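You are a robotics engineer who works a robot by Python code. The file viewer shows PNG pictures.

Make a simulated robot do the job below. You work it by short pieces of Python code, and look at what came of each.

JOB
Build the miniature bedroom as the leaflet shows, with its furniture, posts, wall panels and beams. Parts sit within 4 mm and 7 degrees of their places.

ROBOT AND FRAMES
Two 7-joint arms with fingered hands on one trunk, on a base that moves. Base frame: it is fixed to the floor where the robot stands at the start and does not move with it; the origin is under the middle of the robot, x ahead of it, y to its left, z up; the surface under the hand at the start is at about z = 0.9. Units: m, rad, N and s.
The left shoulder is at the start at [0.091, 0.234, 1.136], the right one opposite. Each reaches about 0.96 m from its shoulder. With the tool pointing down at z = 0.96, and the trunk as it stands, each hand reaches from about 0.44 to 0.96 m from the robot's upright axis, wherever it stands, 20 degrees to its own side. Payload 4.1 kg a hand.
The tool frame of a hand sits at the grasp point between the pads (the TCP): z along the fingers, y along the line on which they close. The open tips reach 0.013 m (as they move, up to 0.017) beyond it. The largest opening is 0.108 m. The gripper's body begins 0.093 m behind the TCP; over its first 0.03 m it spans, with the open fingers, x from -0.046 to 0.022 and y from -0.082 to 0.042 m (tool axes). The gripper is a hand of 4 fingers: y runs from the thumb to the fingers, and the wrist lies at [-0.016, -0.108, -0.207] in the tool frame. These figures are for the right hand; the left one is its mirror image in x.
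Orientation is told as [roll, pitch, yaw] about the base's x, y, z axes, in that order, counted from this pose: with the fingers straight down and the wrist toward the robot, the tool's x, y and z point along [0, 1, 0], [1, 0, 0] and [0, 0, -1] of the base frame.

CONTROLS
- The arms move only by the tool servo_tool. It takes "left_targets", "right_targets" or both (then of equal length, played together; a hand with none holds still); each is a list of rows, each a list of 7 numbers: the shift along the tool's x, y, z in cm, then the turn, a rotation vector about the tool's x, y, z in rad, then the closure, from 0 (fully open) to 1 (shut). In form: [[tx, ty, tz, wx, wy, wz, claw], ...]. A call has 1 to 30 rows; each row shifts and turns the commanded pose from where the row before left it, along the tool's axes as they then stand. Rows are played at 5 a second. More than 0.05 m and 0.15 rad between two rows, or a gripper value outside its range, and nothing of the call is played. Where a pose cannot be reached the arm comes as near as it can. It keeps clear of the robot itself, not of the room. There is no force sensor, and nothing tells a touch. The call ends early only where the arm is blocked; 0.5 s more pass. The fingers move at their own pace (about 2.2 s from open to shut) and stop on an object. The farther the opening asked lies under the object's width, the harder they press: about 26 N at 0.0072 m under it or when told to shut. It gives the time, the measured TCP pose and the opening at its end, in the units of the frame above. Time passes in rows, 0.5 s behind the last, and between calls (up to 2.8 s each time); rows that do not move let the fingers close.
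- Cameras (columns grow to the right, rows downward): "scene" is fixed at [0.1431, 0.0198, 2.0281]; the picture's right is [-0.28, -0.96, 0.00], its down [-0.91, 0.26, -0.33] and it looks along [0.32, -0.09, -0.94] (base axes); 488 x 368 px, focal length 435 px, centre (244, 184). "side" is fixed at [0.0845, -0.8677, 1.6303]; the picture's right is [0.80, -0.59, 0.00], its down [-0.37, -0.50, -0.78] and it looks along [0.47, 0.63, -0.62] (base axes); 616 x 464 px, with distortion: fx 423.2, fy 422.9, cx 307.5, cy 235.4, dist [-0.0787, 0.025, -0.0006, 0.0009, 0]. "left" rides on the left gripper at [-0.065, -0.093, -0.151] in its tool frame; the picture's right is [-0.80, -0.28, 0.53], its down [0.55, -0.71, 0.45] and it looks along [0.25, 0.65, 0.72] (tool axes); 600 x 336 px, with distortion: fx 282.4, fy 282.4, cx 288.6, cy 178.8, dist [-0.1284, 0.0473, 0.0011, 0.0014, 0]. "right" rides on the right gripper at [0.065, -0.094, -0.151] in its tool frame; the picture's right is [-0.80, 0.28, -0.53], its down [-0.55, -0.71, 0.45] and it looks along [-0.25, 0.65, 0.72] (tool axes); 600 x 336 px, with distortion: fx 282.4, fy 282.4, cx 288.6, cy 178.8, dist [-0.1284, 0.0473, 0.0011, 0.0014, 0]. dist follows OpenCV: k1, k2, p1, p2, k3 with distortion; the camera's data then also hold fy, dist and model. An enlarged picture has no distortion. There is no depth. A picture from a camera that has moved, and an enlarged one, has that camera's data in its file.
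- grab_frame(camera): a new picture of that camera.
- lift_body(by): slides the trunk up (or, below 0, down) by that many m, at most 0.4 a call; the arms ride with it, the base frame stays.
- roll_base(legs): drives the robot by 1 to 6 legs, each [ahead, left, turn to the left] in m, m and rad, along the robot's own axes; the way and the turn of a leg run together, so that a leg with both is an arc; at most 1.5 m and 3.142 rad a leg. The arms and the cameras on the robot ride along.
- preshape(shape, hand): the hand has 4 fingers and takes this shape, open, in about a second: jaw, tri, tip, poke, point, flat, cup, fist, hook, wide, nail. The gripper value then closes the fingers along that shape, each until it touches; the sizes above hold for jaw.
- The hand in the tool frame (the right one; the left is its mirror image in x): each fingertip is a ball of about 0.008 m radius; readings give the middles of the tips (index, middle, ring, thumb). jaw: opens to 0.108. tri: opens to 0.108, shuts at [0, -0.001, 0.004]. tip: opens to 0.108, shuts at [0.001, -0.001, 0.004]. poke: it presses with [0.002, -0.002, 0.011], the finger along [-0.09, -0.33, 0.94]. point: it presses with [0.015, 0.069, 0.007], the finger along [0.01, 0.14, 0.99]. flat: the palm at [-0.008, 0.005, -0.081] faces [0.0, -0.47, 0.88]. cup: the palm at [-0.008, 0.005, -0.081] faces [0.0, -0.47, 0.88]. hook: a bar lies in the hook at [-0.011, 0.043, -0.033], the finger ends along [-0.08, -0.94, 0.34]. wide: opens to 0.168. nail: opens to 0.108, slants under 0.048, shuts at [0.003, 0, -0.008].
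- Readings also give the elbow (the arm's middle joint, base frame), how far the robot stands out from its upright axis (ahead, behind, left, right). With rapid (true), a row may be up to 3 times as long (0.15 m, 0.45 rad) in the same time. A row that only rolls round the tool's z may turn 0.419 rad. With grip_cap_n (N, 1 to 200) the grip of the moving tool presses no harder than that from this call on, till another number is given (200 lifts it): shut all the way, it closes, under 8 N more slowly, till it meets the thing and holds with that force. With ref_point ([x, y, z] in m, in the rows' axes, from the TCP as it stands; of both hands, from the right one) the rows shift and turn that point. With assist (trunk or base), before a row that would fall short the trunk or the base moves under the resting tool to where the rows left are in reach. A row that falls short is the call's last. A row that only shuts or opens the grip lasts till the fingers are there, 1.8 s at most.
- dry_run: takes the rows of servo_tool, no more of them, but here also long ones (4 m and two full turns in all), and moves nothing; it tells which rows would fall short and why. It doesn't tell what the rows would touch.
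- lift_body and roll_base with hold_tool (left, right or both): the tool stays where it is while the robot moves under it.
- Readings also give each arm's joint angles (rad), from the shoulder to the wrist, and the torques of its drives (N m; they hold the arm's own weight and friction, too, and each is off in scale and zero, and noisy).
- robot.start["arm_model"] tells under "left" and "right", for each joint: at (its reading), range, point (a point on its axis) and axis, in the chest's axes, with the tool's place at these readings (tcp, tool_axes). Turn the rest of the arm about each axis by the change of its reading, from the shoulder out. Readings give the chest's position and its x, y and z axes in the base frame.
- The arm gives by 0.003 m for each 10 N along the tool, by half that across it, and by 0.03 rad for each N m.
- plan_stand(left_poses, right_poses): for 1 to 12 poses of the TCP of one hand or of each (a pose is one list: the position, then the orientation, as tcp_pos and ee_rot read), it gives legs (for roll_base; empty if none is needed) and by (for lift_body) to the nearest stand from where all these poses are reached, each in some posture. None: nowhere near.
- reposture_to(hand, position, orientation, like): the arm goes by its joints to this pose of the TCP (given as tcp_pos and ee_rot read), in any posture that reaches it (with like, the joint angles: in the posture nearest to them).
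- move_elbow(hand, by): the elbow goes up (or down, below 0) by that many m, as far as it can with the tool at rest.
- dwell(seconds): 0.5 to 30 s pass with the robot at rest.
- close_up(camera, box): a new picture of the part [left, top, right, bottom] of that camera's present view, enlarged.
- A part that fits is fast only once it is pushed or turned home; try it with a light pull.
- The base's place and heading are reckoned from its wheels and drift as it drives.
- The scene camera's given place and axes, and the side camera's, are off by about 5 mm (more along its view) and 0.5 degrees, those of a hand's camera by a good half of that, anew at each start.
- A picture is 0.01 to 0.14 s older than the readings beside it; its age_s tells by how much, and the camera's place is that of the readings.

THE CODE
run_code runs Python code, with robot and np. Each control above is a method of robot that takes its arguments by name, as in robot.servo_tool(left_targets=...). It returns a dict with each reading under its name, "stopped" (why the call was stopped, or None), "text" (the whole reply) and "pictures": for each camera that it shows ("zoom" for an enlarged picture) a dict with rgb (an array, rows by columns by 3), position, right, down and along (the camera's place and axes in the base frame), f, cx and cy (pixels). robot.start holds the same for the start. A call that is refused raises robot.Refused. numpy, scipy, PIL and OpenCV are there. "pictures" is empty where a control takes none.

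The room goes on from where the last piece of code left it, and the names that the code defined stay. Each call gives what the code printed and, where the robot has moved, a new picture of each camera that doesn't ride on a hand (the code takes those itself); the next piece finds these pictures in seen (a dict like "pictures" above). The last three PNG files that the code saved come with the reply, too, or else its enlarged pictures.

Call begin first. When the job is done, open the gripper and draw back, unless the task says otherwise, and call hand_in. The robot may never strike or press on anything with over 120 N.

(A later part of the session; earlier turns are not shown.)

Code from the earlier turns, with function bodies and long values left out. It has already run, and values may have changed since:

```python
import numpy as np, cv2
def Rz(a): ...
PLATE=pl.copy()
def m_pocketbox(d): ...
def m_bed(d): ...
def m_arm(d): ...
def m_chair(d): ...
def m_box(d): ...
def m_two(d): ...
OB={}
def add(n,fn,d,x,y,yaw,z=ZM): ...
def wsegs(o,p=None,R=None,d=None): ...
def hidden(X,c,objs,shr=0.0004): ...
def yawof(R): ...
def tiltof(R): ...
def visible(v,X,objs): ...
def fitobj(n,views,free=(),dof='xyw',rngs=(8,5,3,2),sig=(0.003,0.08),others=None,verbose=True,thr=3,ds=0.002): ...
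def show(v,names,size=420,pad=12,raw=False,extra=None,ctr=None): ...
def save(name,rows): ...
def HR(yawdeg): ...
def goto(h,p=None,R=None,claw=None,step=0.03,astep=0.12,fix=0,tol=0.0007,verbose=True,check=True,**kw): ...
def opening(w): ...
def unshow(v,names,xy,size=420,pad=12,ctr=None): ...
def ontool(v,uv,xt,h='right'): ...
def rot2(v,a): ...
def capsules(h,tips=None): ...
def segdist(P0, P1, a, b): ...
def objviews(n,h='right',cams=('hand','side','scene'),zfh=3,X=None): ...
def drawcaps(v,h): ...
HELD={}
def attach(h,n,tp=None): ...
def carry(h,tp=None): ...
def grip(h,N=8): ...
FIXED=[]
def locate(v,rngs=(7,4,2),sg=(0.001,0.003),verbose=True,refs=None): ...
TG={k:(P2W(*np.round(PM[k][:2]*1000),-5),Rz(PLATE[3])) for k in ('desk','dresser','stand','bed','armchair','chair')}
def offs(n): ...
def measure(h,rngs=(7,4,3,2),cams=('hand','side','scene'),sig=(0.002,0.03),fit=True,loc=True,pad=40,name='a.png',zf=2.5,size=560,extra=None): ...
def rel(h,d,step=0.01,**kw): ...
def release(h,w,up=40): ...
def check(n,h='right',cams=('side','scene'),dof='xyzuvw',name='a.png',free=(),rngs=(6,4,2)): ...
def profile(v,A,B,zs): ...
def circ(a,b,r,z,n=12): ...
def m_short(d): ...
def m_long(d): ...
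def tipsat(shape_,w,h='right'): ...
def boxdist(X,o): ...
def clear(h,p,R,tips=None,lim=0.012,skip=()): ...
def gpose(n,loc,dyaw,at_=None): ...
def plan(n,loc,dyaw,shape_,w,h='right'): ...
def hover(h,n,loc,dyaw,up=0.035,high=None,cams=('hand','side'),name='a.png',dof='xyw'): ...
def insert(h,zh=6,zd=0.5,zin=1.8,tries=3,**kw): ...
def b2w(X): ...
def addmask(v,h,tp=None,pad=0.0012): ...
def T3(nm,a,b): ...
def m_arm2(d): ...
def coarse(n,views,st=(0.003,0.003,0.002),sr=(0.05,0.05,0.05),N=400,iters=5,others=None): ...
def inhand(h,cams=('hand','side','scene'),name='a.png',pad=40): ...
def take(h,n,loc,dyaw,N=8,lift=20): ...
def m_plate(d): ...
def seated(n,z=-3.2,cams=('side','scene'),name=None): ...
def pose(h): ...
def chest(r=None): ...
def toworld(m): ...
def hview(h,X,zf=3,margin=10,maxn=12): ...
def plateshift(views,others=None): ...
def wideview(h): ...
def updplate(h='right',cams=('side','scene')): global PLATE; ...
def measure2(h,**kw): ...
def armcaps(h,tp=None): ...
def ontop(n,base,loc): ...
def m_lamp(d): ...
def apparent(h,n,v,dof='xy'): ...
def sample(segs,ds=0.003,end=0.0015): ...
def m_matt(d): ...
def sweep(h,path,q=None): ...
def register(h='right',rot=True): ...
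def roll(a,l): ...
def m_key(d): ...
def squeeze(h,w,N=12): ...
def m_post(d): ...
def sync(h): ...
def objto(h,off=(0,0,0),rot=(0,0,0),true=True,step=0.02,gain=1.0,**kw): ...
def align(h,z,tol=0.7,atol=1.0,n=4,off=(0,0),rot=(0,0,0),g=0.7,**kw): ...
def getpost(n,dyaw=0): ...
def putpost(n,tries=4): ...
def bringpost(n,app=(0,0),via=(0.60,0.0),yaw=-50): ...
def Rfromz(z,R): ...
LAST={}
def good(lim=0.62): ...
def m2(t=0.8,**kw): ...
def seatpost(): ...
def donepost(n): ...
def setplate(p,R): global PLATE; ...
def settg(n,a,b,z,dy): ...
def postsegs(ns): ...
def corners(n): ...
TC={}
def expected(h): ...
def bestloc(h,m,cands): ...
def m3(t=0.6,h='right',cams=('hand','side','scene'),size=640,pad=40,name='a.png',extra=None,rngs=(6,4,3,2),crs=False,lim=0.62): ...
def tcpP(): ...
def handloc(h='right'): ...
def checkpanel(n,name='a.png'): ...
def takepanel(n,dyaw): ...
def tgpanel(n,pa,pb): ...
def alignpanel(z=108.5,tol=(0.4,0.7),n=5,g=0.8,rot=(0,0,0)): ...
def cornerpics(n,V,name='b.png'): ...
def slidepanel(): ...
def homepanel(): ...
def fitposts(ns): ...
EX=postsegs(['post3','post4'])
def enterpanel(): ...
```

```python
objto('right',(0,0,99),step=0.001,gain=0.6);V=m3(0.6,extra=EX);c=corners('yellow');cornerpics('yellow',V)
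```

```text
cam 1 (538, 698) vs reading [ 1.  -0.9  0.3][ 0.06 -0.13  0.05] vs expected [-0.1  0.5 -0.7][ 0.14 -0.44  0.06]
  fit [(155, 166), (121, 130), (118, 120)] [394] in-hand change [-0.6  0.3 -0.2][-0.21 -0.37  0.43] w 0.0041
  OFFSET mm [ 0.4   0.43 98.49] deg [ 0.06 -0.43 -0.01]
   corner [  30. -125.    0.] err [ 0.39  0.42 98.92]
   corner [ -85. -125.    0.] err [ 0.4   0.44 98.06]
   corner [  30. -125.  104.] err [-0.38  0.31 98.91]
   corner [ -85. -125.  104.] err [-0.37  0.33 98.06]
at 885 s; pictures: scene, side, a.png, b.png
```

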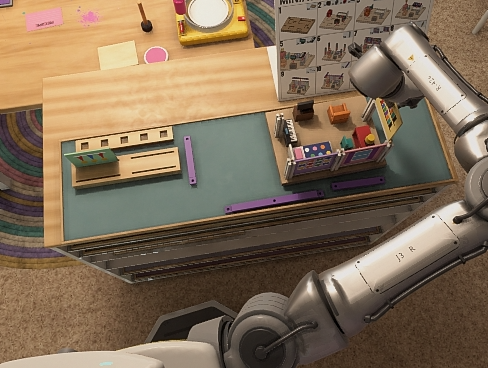

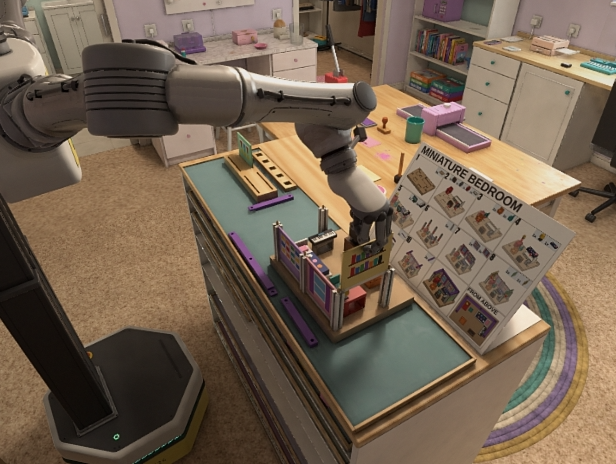

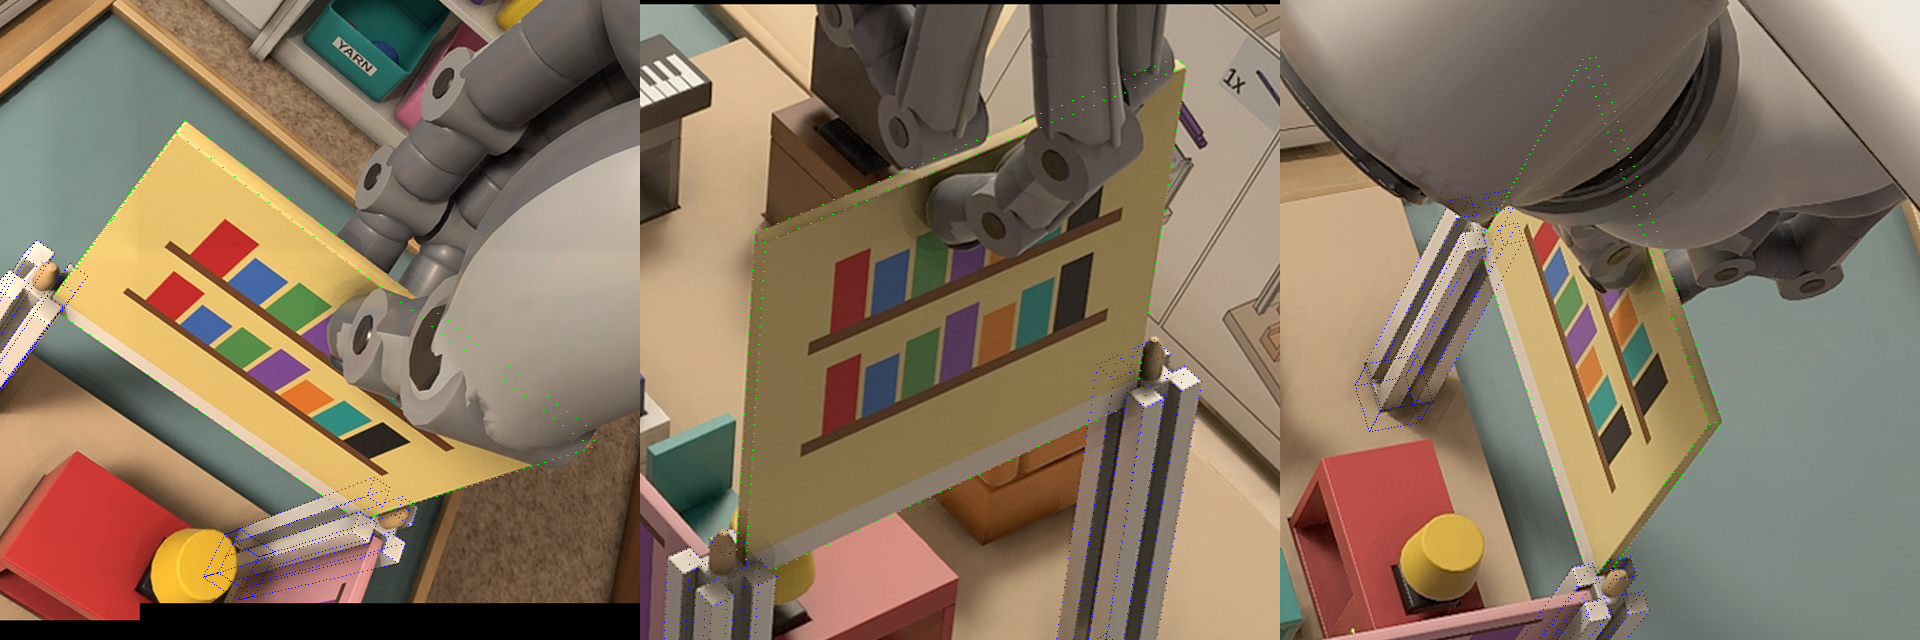

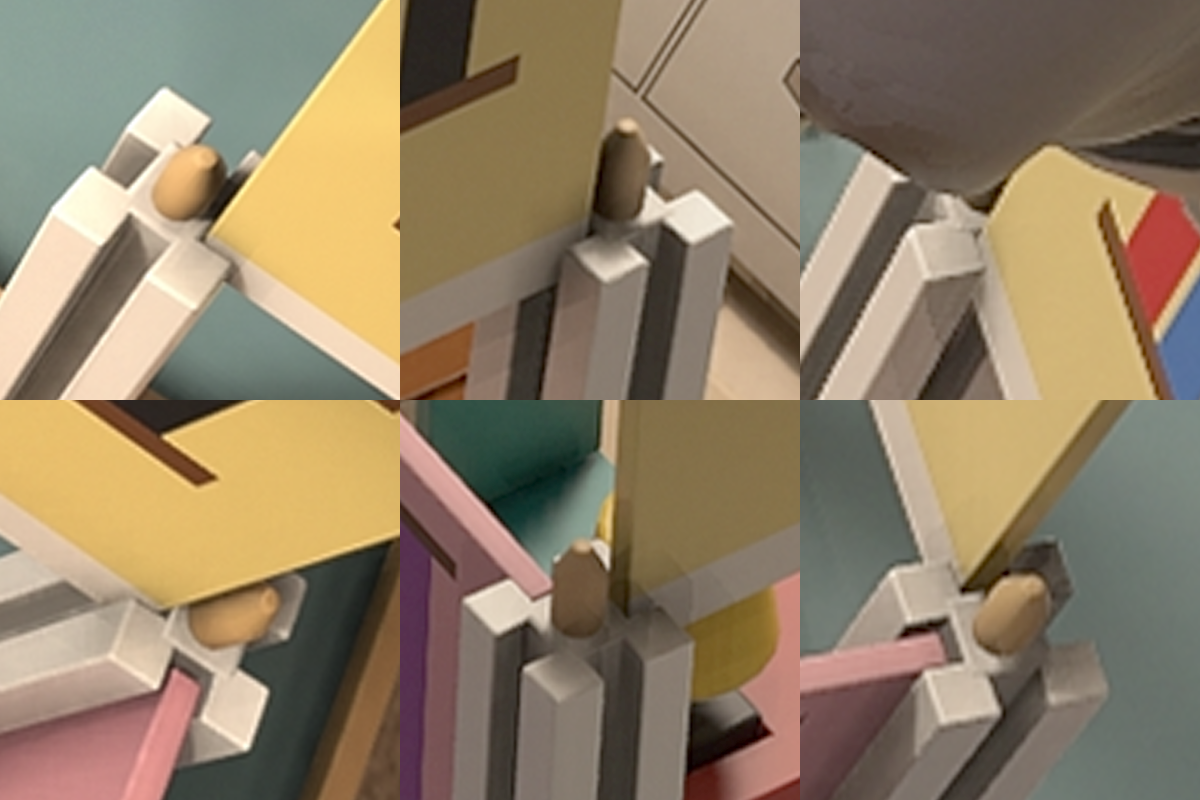

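```python
V=slidepanel()
```

```text
cam 0 (536, 689) vs reading [-0.2 -1.9 -0.1][-0.01 -0.07  0.14] vs expected [-0.   0.2  0.1][0.11 0.3  0.  ]
  fit [(145, 159), (134, 143), (116, 119)] [395] in-hand change [-0.1  1.   0.4][-0.51 -0.1   0.08] w 0.0029
  OFFSET mm [-0.4  -0.47 90.75] deg [-0.41  0.14 -0.08]
   corner [  30. -125.    0.] err [-0.4  -0.55 90.61]
   corner [ -85. -125.    0.] err [-0.4  -0.38 90.89]
   corner [  30. -125.  104.] err [-0.15  0.19 90.6 ]
   corner [ -85. -125.  104.] err [-0.15  0.36 90.88]
grip [ 0.62 -1.01 98.14] goal [ -28.41 -125.87   98.14]
  cam (513, 644) vs expected [ 0.5 -0.7  0.1][-0.15  0.08  0.05] TCP [ -27.93 -126.46  163.26]
  cam (417, 560) vs expected [0.2 0.3 0.3][-0.06 -0.04  0.04] TCP [ -28.14 -125.7   134.4 ]
  cam (383, 495) vs expected [ 0.4 -0.3  0.2][-0.03  0.07 -0.02] TCP [ -27.86 -126.08  105.31]
at 895 s; pictures: scene, side, a.png
```

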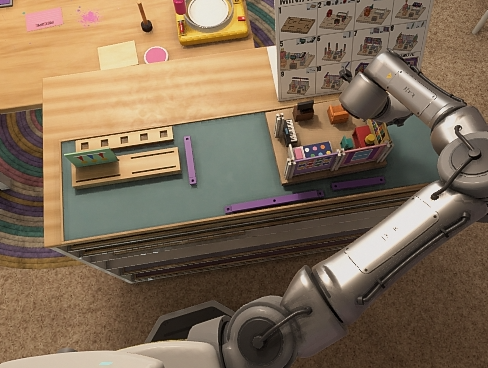

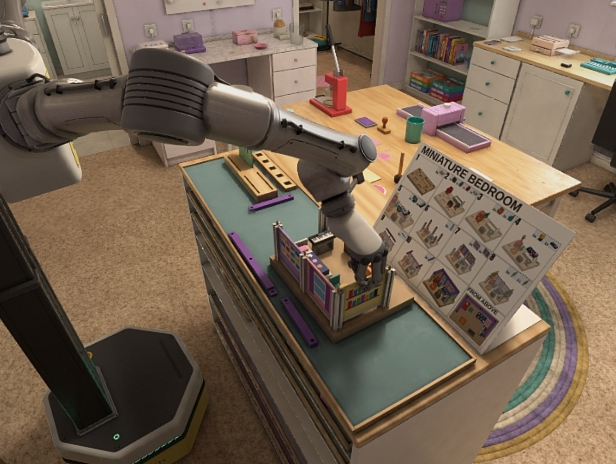

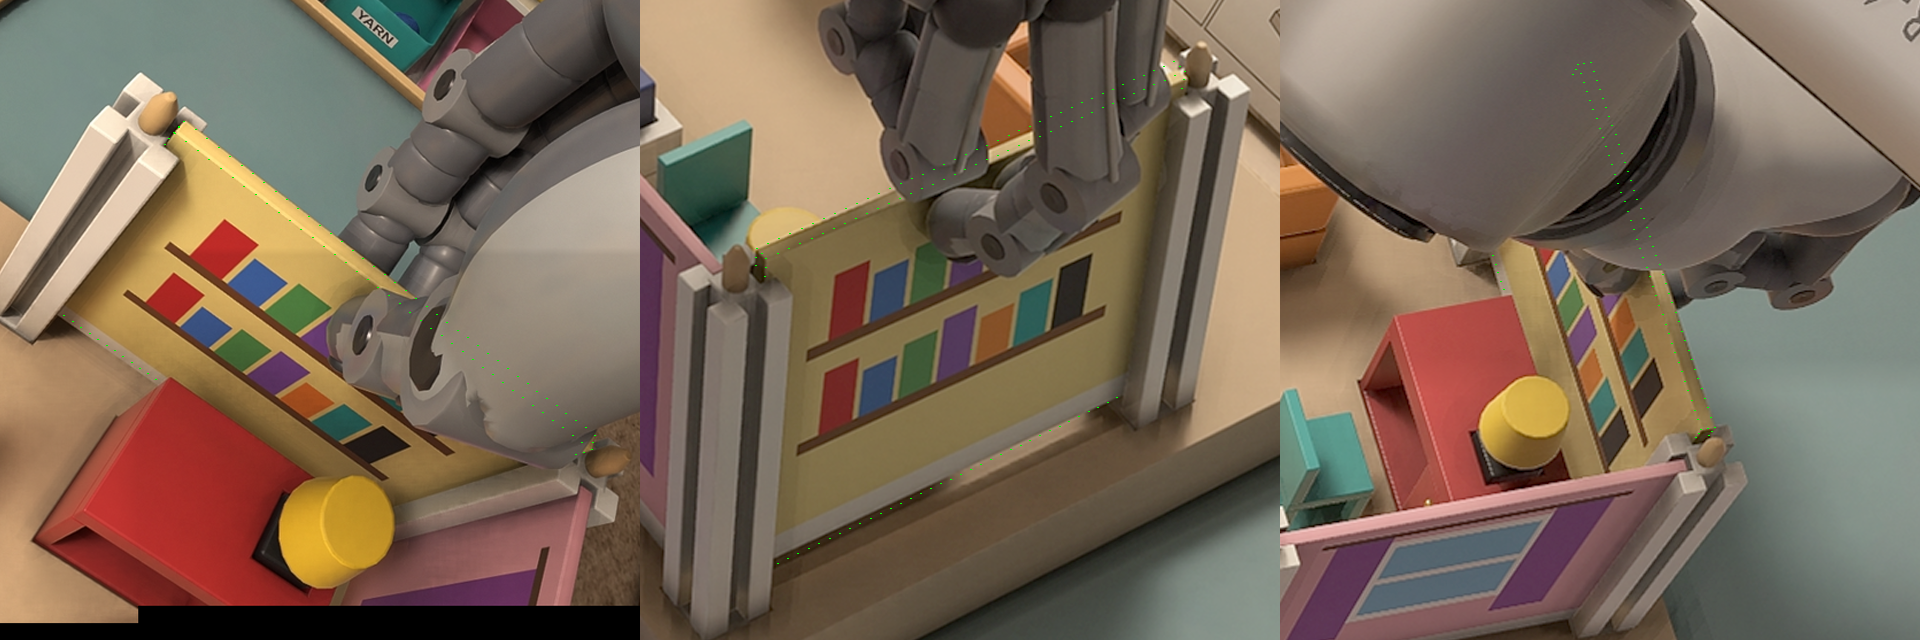

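```python
homepanel()
goto('right',[0.60,0.0,1.13],HR(-50));goto('right',[0.675,0.284,1.12],HR(-7.2))
V=updplate();V=checkpanel('yellow',name='b.png');FIXED.append('yellow')
fitposts(['post0','post1']);tgpanel('green','post0','post1')
V=hover('right','green',(0,0,97),0,up=0.035,high=None,cams=('hand','side','scene'),dof='xyw')
```

```text
cam (354, 487) vs expected [0.1 0.9 1. ][ 0.08 -0.09 -0.05] TCP [ -28.12 -125.05   98.46]
open 0.0175
right [0.6004 0.0025 1.1285] yaw -49.8 err [ 0.4  2.5 -1.5][0.21 0.1  0.21] w 0.0175 q [ 1.9   1.03 -1.86  1.96 -1.82  1.47 -0.97]
right [0.6726 0.2819 1.1229] yaw -6.8 err [-2.4 -2.1  2.9][-0.26 -0.2   0.44] w 0.0175 q [ 1.88  0.5  -1.69  1.52 -1.87  1.21 -1.51]
plate [ 0.5699 -0.3323  0.9323] P [ 0.03 -0.07  0.  ] yaw -5.52 rel -0.01 tilt [0. 0.] {} [(61, 65), (105, 106)]
yellow [-0.04  0.24 -0.  ] [ 0.06  0.04 -0.55] [(112, 112), (76, 81)]
post0 [ 0.27 -0.03 -0.01] [-0.02 -0.02 -0.13] [(201, 208), (319, 340)] top [ 0.23  0.02 -0.01]
post1 [-0.11  0.14  0.04] [-0.02 -0.01 -0.03] [(209, 229), (328, 340)] top [-0.12  0.18  0.04]
TG [-27.45 125.1    0.  ] -90.07
right [0.6754 0.2844 1.0445] yaw -6.8 err [-0.1  0.5  0. ][-0.2  -0.21  0.4 ] w 0.0175 q [ 1.78  0.43 -1.74  1.49 -1.99  1.16 -1.42]
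green [0.6756 0.2843 0.9124] P [ 45.93 623.86 -19.86] yaw -7.05 rel -1.53 tilt [-0.44 -0.23] {} [(81, 110), (134, 143), (71, 81)]
  moved [0.1 0.4 0. ]
at 910 s; pictures: scene, side, b.png, a.png
```

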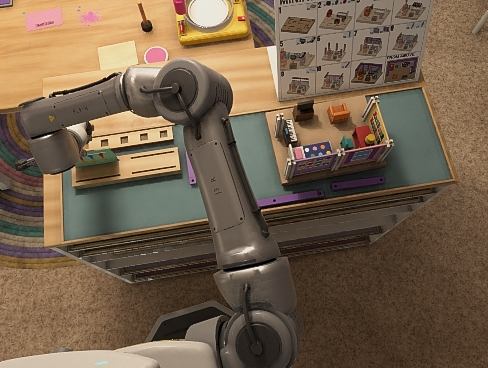

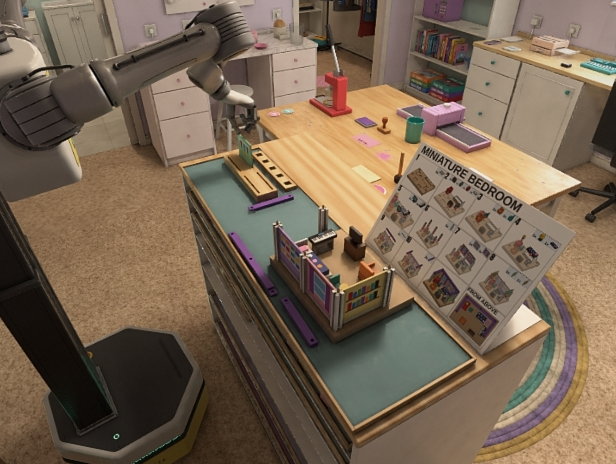

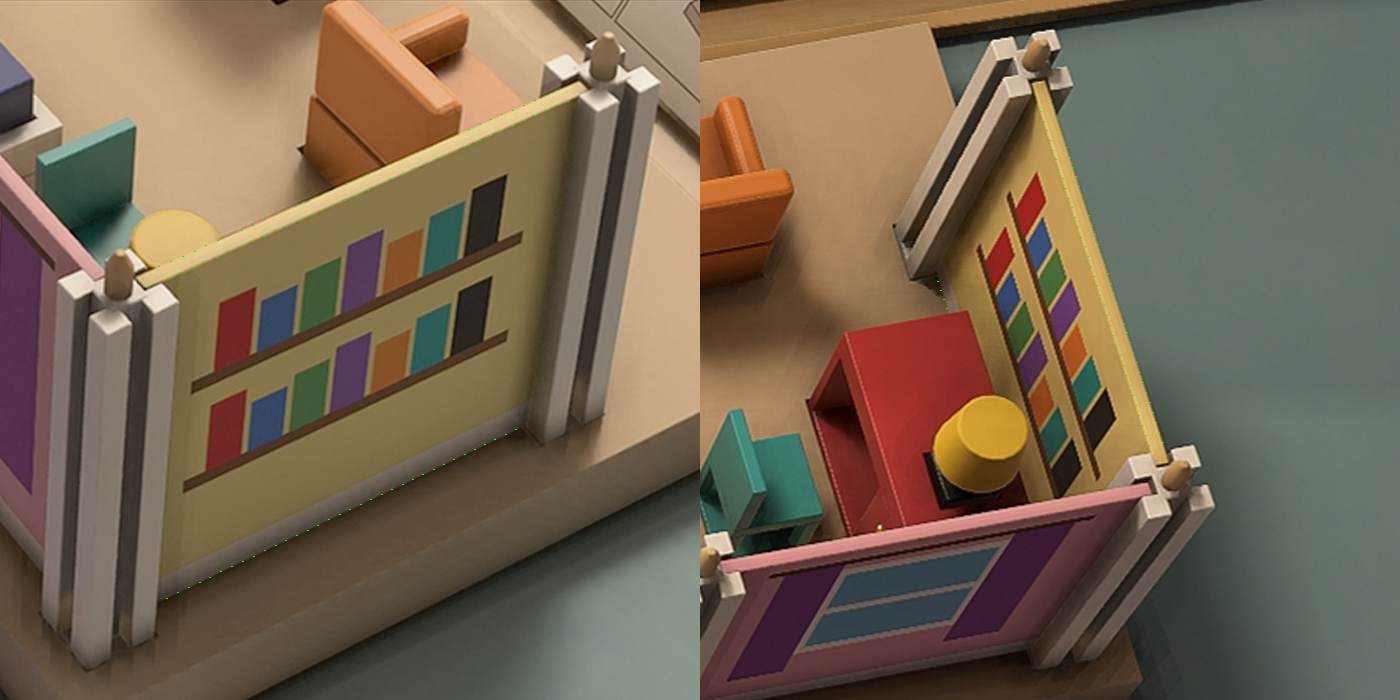

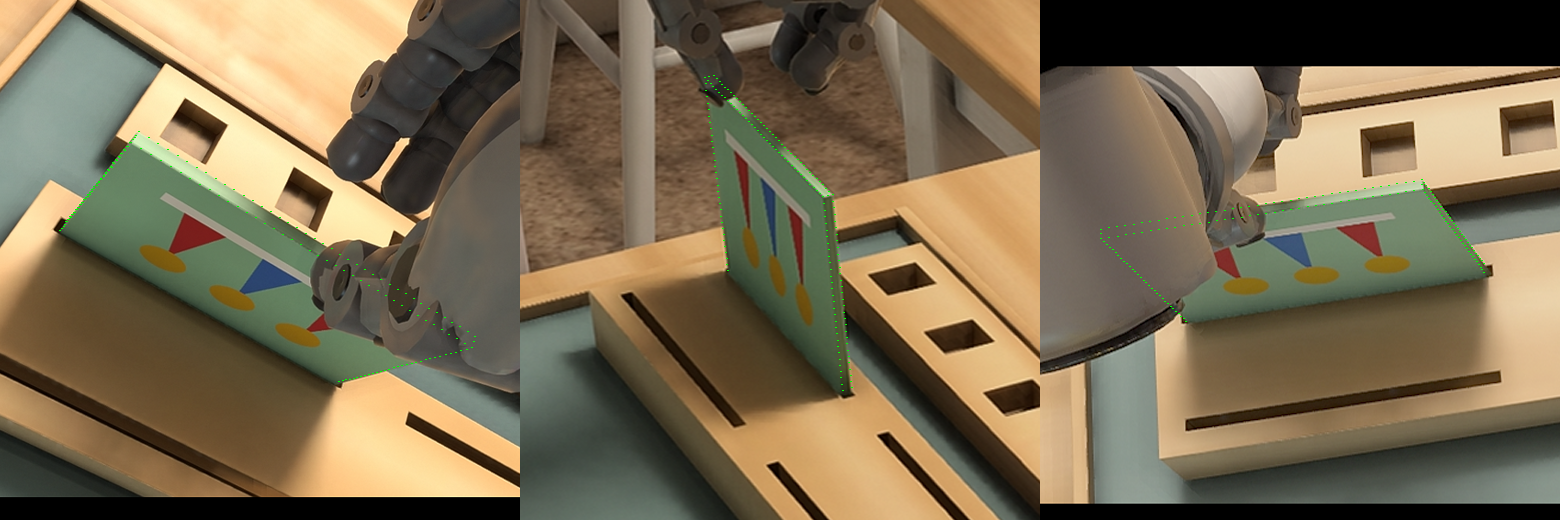

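```python
V=takepanel('green',0)
rel('right',(0,0,135),step=0.02)
goto('right',[0.60,0.02,1.19],HR(-60),astep=0.1)
objto('right',(0,0,142),true=False,step=0.025,astep=0.1)
EX=postsegs(['post0','post1']);TC.pop('right',None)
V=m3(1.0,extra=EX,pad=60,crs=True,name=None);c=corners('green')
objto('right',(0,0,120),step=0.005);V=m3(1.0,extra=EX);c=corners('green')
```

```text
right [0.6753 0.2849 1.0091] yaw -6.8 err [-0.3  0.6 -0.4][-0.2  -0.21  0.29] w 0.0175 q [ 1.73  0.39 -1.77  1.46 -2.04  1.14 -1.39]
w 0.0081 [[8.9, 12.4, 4.5], [-9.5, 11.6, 4.1], [-27.4, -7.2, -59.8], [0.2, -12.1, 2.9]]
w 0.002 [[8.9, 6.6, 4.2], [-9.9, 6.0, 3.3], [-27.3, -3.0, -70.9], [0.8, -9.2, 2.7]]
0.0012 [[0.0099, 0.0054, 0.0044], [-0.0099, 0.0071, 0.0042], [-0.0273, -0.003, -0.0709], [0.0008, -0.0092, 0.0027]]
  coarse [-3.9  1.2 -0.7][1.08 3.47 0.72]
green [0.6693 0.2864 0.9479] P [ 39.39 625.44  15.61] yaw -6.44 rel -0.92 tilt [ 3.23 -0.91] {} [(94, 177), (144, 200), (107, 113)]
  rel [ 0.9021 -7.6372 97.4216]
right [0.6004 0.0185 1.1898] yaw -59.6 err [ 0.4 -1.5 -0.2][0.16 0.29 0.36] w 0.0016 q [ 1.99  0.99 -1.81  1.87 -1.65  1.62 -0.92]
right [ 0.5553 -0.2071  1.1726] yaw -95.6 err [ 0.  -0.2  0.6][-0.19 -0.02  0.24] w 0.0018 q [ 1.94  1.36 -2.    1.83 -1.68  1.76 -0.78]
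  cam 0 (1536, 1857) vs reading [ 0.4 -0.9  0. ][ 0.08 -0.14  0.05] vs expected [ 0.4 -0.9  0. ][ 0.08 -0.14  0.05]
  fit [(130, 175), (147, 167), (134, 137)] [411, 411] in-hand change [ 1.  -0.6 -1.7][ 0.51  0.15 -0.54] w 0.0018
  OFFSET mm [  1.62  -0.76 144.33] deg [ 0.14 -0.12  0.76]
   corner [ 30. 125.   0.] err [  1.62  -0.   144.45]
   corner [-85. 125.   0.] err [  1.62  -1.52 144.2 ]
   corner [ 30. 125. 104.] err [  1.4   -0.26 144.45]
   corner [-85. 125. 104.] err [  1.4   -1.77 144.2 ]
  cam 2 (1515, 1834) vs reading [-0.1 -1.9  1. ][ 0.03 -0.05 -0.04] vs expected [-0.3 -0.7  0.3][ 0.08 -0.04  0.27]
  fit [(128, 171), (170, 188), (122, 128)] [420] in-hand change [0.5 1.3 0.2][-0.75  0.38 -0.18] w 0.0013
  OFFSET mm [  0.31  -1.82 120.17] deg [-0.67 -0.39  0.49]
   corner [ 30. 125.   0.] err [  0.31  -1.34 120.56]
   corner [-85. 125.   0.] err [  0.31  -2.31 119.79]
   corner [ 30. 125. 104.] err [ -0.4   -0.12 120.55]
   corner [-85. 125. 104.] err [ -0.4   -1.1  119.78]
at 932 s; pictures: scene, side, a.png
```

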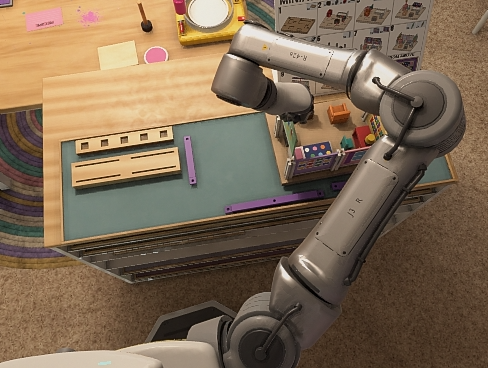

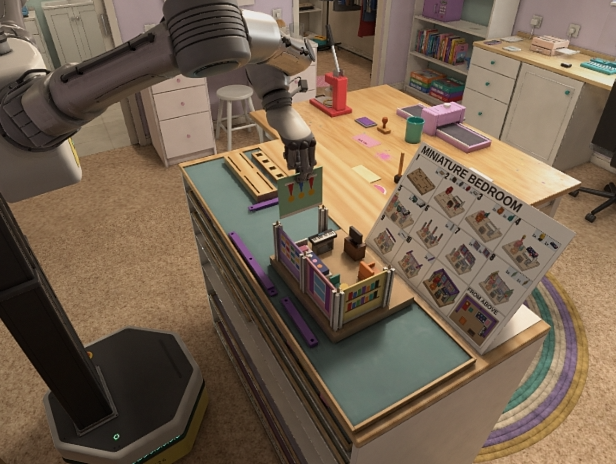

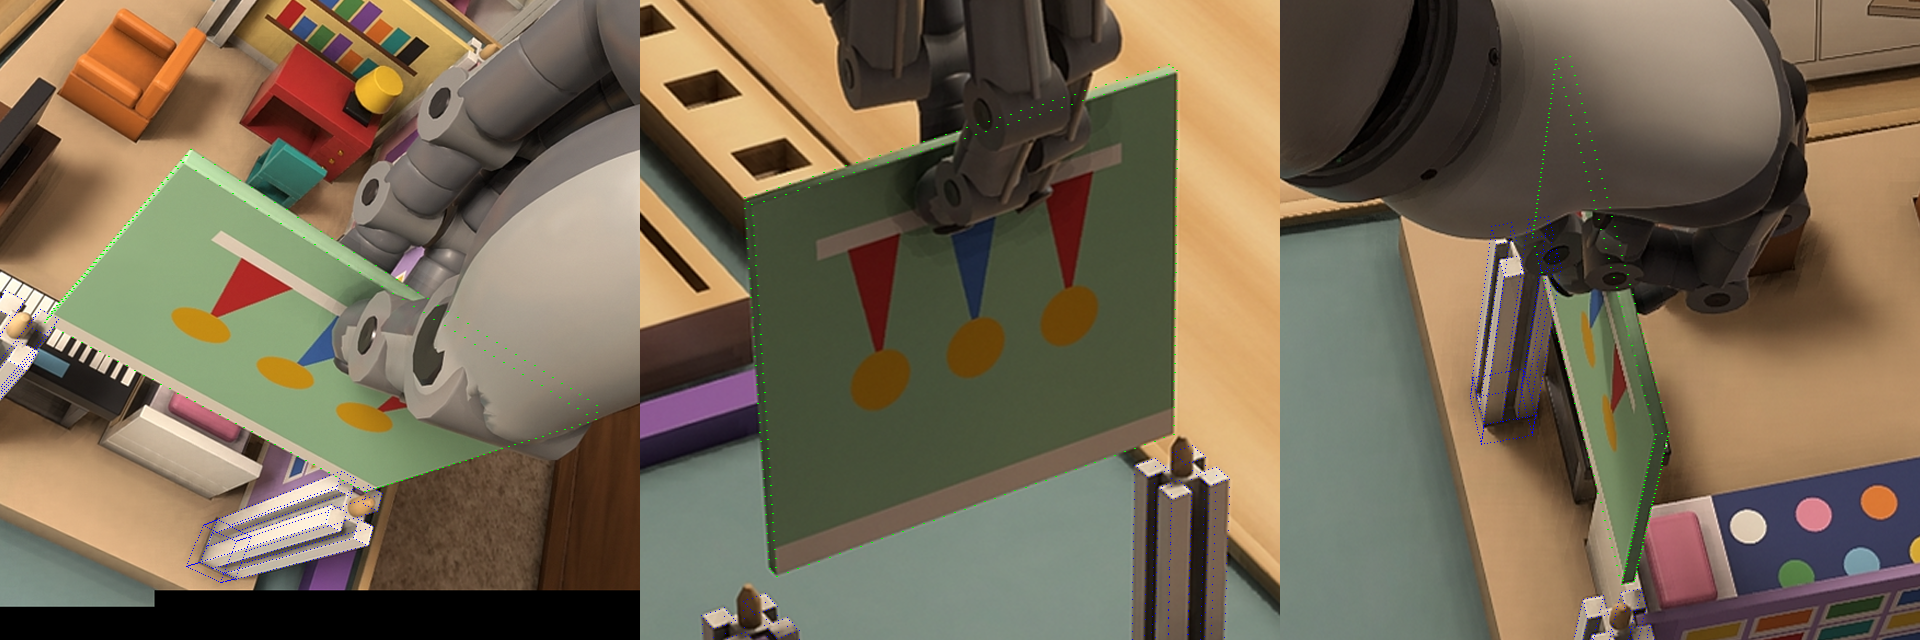

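```python
V=enterpanel()
```

```text
cam 0 (1490, 1816) vs reading [-0.4 -0.9 -0.1][ 0.09 -0.1  -0.01] vs expected [ 0.  -0.2  0.2][ 0.04 -0.29 -0.2 ]
  fit [(140, 176), (157, 173), (125, 134)] [422] in-hand change [-2.1 -1.7 -0.1][ 0.87 -1.33  0.47] w 0.0015
  OFFSET mm [ -1.48   0.98 108.74] deg [ 0.68  0.84 -0.57]
   corner [ 30. 125.   0.] err [ -1.49   0.42 107.9 ]
   corner [-85. 125.   0.] err [ -1.47   1.54 109.59]
   corner [ 30. 125. 104.] err [  0.03  -0.82 107.88]
   corner [-85. 125. 104.] err [  0.05   0.3  109.57]
  cam 1 (1415, 1759) vs reading [-0.4 -0.9 -0.1][-0.03 -0.12 -0.01] vs expected [ 0.2 -0.1  0.6][0.28 0.04 0.15]
  fit [(140, 175), (154, 171), (127, 137)] [421] in-hand change [-0.1 -0.2 -0. ][ 0.12 -0.06  0.11] w 0.0016
  OFFSET mm [ -0.67   1.   109.14] deg [ 0.67  0.46 -0.19]
   corner [ 30. 125.   0.] err [ -0.67   0.81 108.68]
   corner [-85. 125.   0.] err [ -0.67   1.19 109.61]
   corner [ 30. 125. 104.] err [  0.16  -0.4  108.67]
   corner [-85. 125. 104.] err [  0.17  -0.02 109.6 ]
  cam 2 (1406, 1742) vs reading [ 0.4 -1.8  0.5][ 0.   -0.06  0.03] vs expected [ 0.3  0.  -0.5][-0.26  0.03 -0.11]
  fit [(138, 177), (153, 172), (132, 135)] [423] in-hand change [ 1.6 -0.6  0.1][ 0.4   0.98 -0.47] w 0.0014
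  OFFSET mm [  1.6    0.55 107.91] deg [ 0.39 -0.75  0.35]
   corner [ 30. 125.   0.] err [  1.59   0.9  108.67]
   corner [-85. 125.   0.] err [  1.6    0.21 107.16]
   corner [ 30. 125. 104.] err [  0.23   0.18 108.66]
   corner [-85. 125. 104.] err [  0.24  -0.51 107.15]
  cam 2 (1468, 1813) vs reading [-0.5 -1.7  1. ][ 0.04 -0.05 -0.07] vs expected [-0.1 -0.1  0.1][ 0.29  0.05 -0.28]
  fit [(105, 176), (178, 181), (128, 133)] [411, 411, 411] in-hand change [0.2 0.7 0.4][-0.47  0.09 -0.03] w 0.0
  OFFSET mm [  0.62  -0.18 108.2 ] deg [-0.03 -0.3  -0.09]
   corner [ 30. 125.   0.] err [  0.62  -0.27 108.51]
   corner [-85. 125.   0.] err [  0.62  -0.09 107.9 ]
   corner [ 30. 125. 104.] err [  0.07  -0.21 108.51]
   corner [-85. 125. 104.] err [  0.07  -0.03 107.9 ]
ALIGNED
   corner [ 30. 125.   0.] err [  0.62  -0.27 108.51]
   corner [-85. 125.   0.] err [  0.62  -0.09 107.9 ]
   corner [ 30. 125. 104.] err [  0.07  -0.21 108.51]
   corner [-85. 125. 104.] err [  0.07  -0.03 107.9 ]
  cam 2 (1439, 1803) vs reading [-0.4 -0.8  1. ][ 0.05 -0.05 -0.07] vs expected [0.7 1.  0.3][ 0.   -0.01 -0.  ]
  fit [(124, 169), (150, 170), (125, 127)] [399] in-hand change [-2.2  0.  -0.5][ 0.1  -1.36  0.72] w 0.0014
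  OFFSET mm [ -1.34   1.01 103.09] deg [ 0.08  0.99 -0.91]
   corner [ 30. 125.   0.] err [ -1.35   0.1  102.1 ]
   corner [-85. 125.   0.] err [ -1.32   1.93 104.08]
   corner [ 30. 125. 104.] err [  0.44  -0.06 102.08]
   corner [-85. 125. 104.] err [  0.48   1.76 104.06]
at 942 s; pictures: scene, side, a.png, b.png
```

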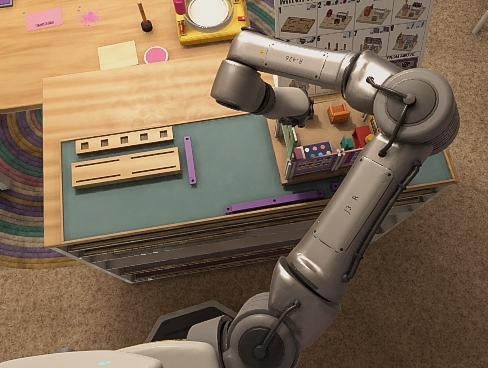

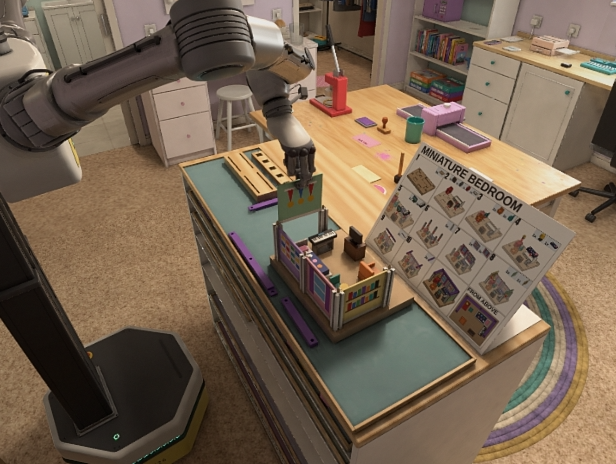

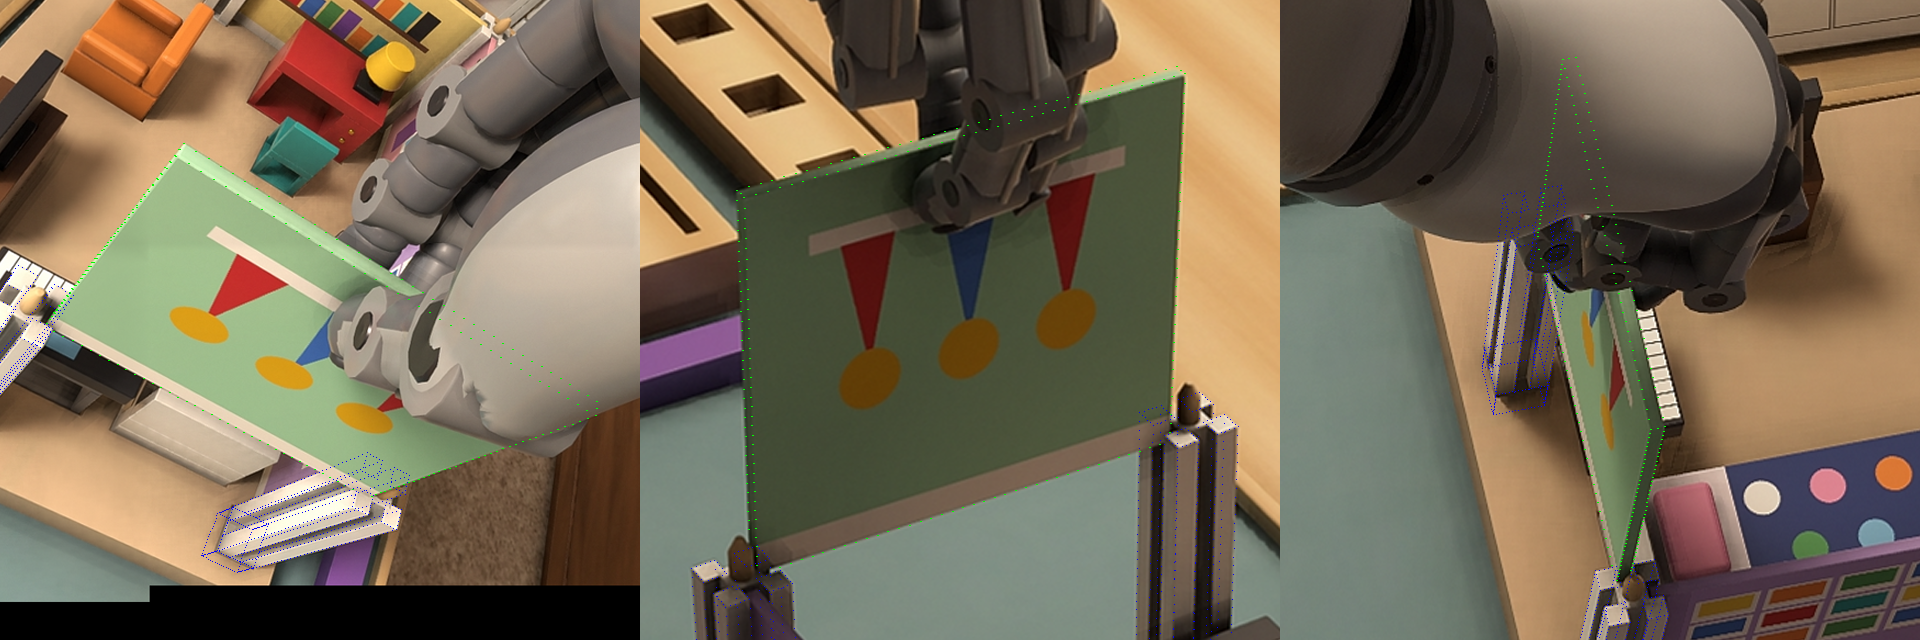

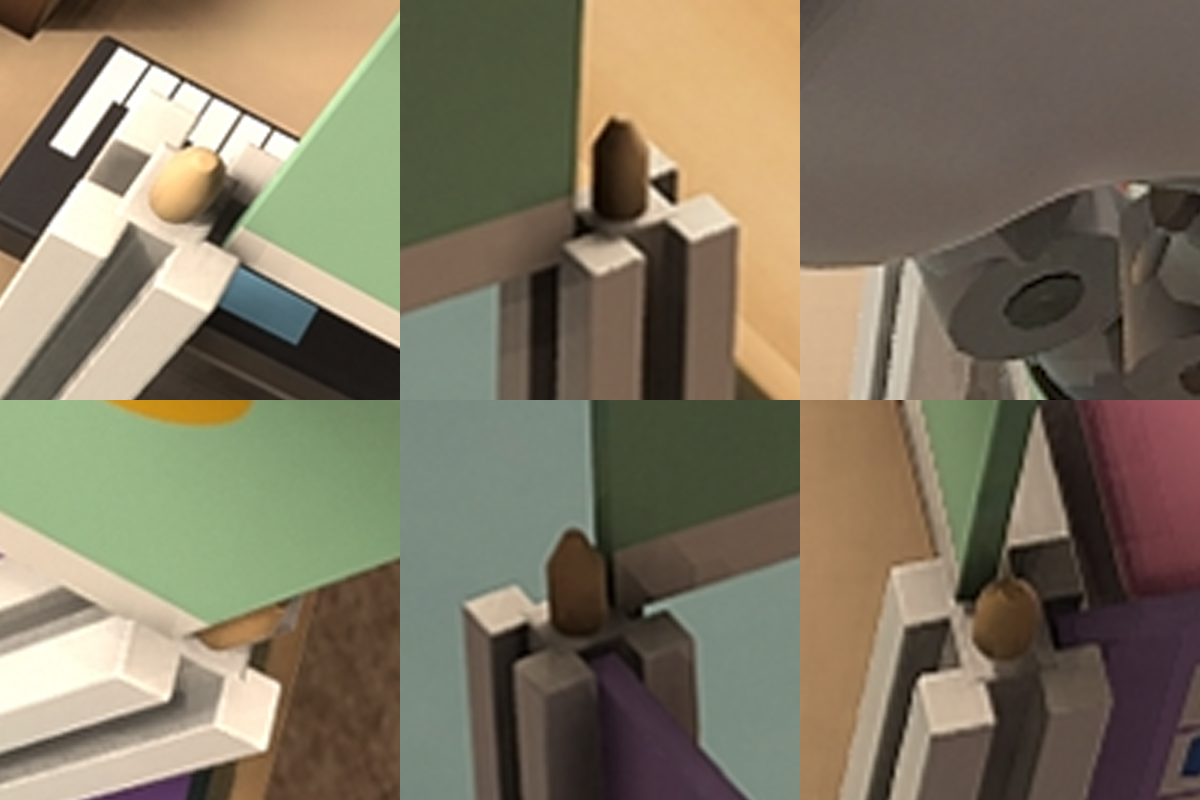

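```python
objto('right',(0,0,103.2),step=0.001,gain=0.65);V=m3(0.6,extra=EX,name=None);c=corners('green')
if np.abs(c[:2,1]).max()<1.1 and np.abs(c[:2,0]).max()<1.2:
    objto('right',(0,0,99),step=0.001,gain=0.5);V=m3(0.6,extra=EX,name=None);c=corners('green')
cornerpics('green',V)
```

```text
cam 0 (1356, 1707) vs reading [ 0.5 -0.1  1. ][-0.05 -0.    0.03] vs expected [-0.9 -0.7 -0.5][-0.17 -0.04  0.25]
  fit [(127, 170), (165, 174), (117, 119)] [409] in-hand change [1.3 0.1 0.6][ 0.13  0.81 -0.55] w 0.0
  OFFSET mm [  0.04  -0.9  102.13] deg [-0.01 -0.48  0.54]
   corner [ 30. 125.   0.] err [  0.04  -0.36 102.6 ]
   corner [-85. 125.   0.] err [  0.05  -1.44 101.65]
   corner [ 30. 125. 104.] err [ -0.82  -0.34 102.6 ]
   corner [-85. 125. 104.] err [ -0.82  -1.42 101.65]
at 943 s; pictures: scene, side, b.png
```

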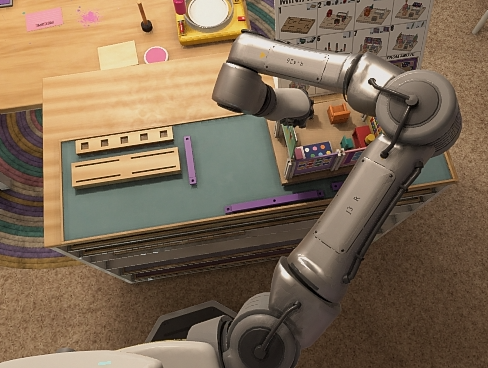

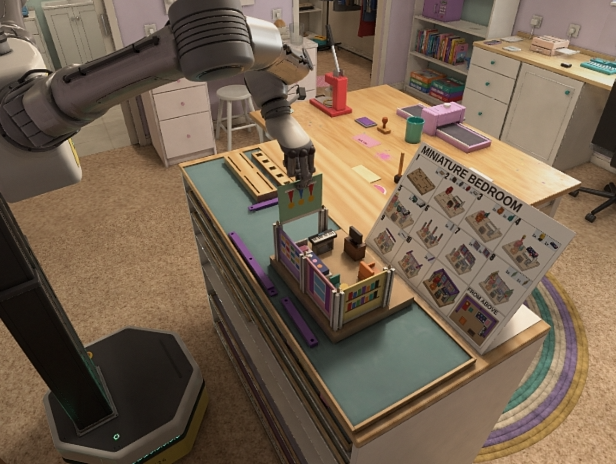

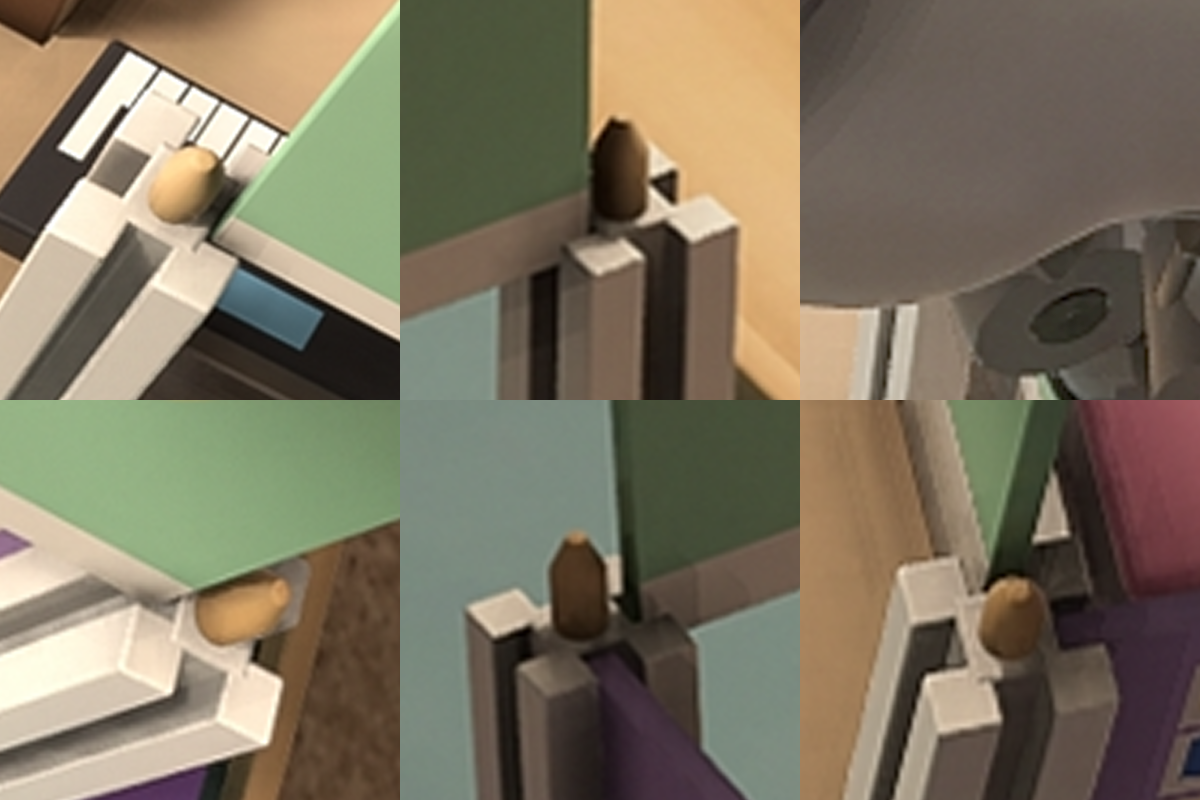

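```python
objto('right',(0,0,98),step=0.001,gain=0.5);V=m3(0.6,extra=EX,name=None);c=corners('green')
assert c[:2,2].max()<100
V=slidepanel()
```

```text
cam 2 (1347, 1713) vs reading [ 0.  -1.9  0.4][ 0.14 -0.01 -0.07] vs expected [ 1.1  1.  -0.5][-0.07 -0.16 -0.23]
  fit [(118, 162), (136, 156), (121, 124)] [374, 373, 375] in-hand change [-0.5 -0.1 -0.4][-0.02 -0.38 -0.1 ] w 0.0007
  OFFSET mm [ 0.8   0.69 97.97] deg [-0.07 -0.02  0.11]
   corner [ 30. 125.   0.] err [ 0.8   0.79 98.  ]
   corner [-85. 125.   0.] err [ 0.8   0.58 97.95]
   corner [ 30. 125. 104.] err [ 0.76  0.93 98.  ]
   corner [-85. 125. 104.] err [ 0.76  0.72 97.95]
  cam 2 (1316, 1667) vs reading [ 0.5 -1.6 -0.6][ 0.13  0.   -0.07] vs expected [-0.8 -0.4  1.1][-0.05  0.    0.05]
  fit [(110, 156), (133, 149), (110, 117)] [353, 350, 350] in-hand change [-0.3 -0.5  0.1][ 0.28 -0.16  0.33] w 0.0
  OFFSET mm [-0.67  0.21 91.92] deg [ 0.19  0.11 -0.24]
   corner [ 30. 125.   0.] err [-0.67 -0.03 91.81]
   corner [-85. 125.   0.] err [-0.67  0.46 92.03]
   corner [ 30. 125. 104.] err [-0.48 -0.38 91.81]
   corner [-85. 125. 104.] err [-0.47  0.11 92.03]
grip [ 1.37 -0.   96.59] goal [-27.45 123.73  96.59]
  cam (1100, 1476) vs expected [-0.2  0.4 -0.7][-0.02  0.01 -0.01] TCP [-27.86 124.08 160.94]
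  cam (976, 1353) vs expected [ 0.2 -0.4  0.4][-0.   -0.05  0.02] TCP [-27.34 123.42 132.95]
  cam (931, 1294) vs expected [ 1.5 -0.3  0.3][ 0.02 -0.05  0.05] TCP [-25.91 123.5  103.91]
at 955 s; pictures: scene, side, a.png
```

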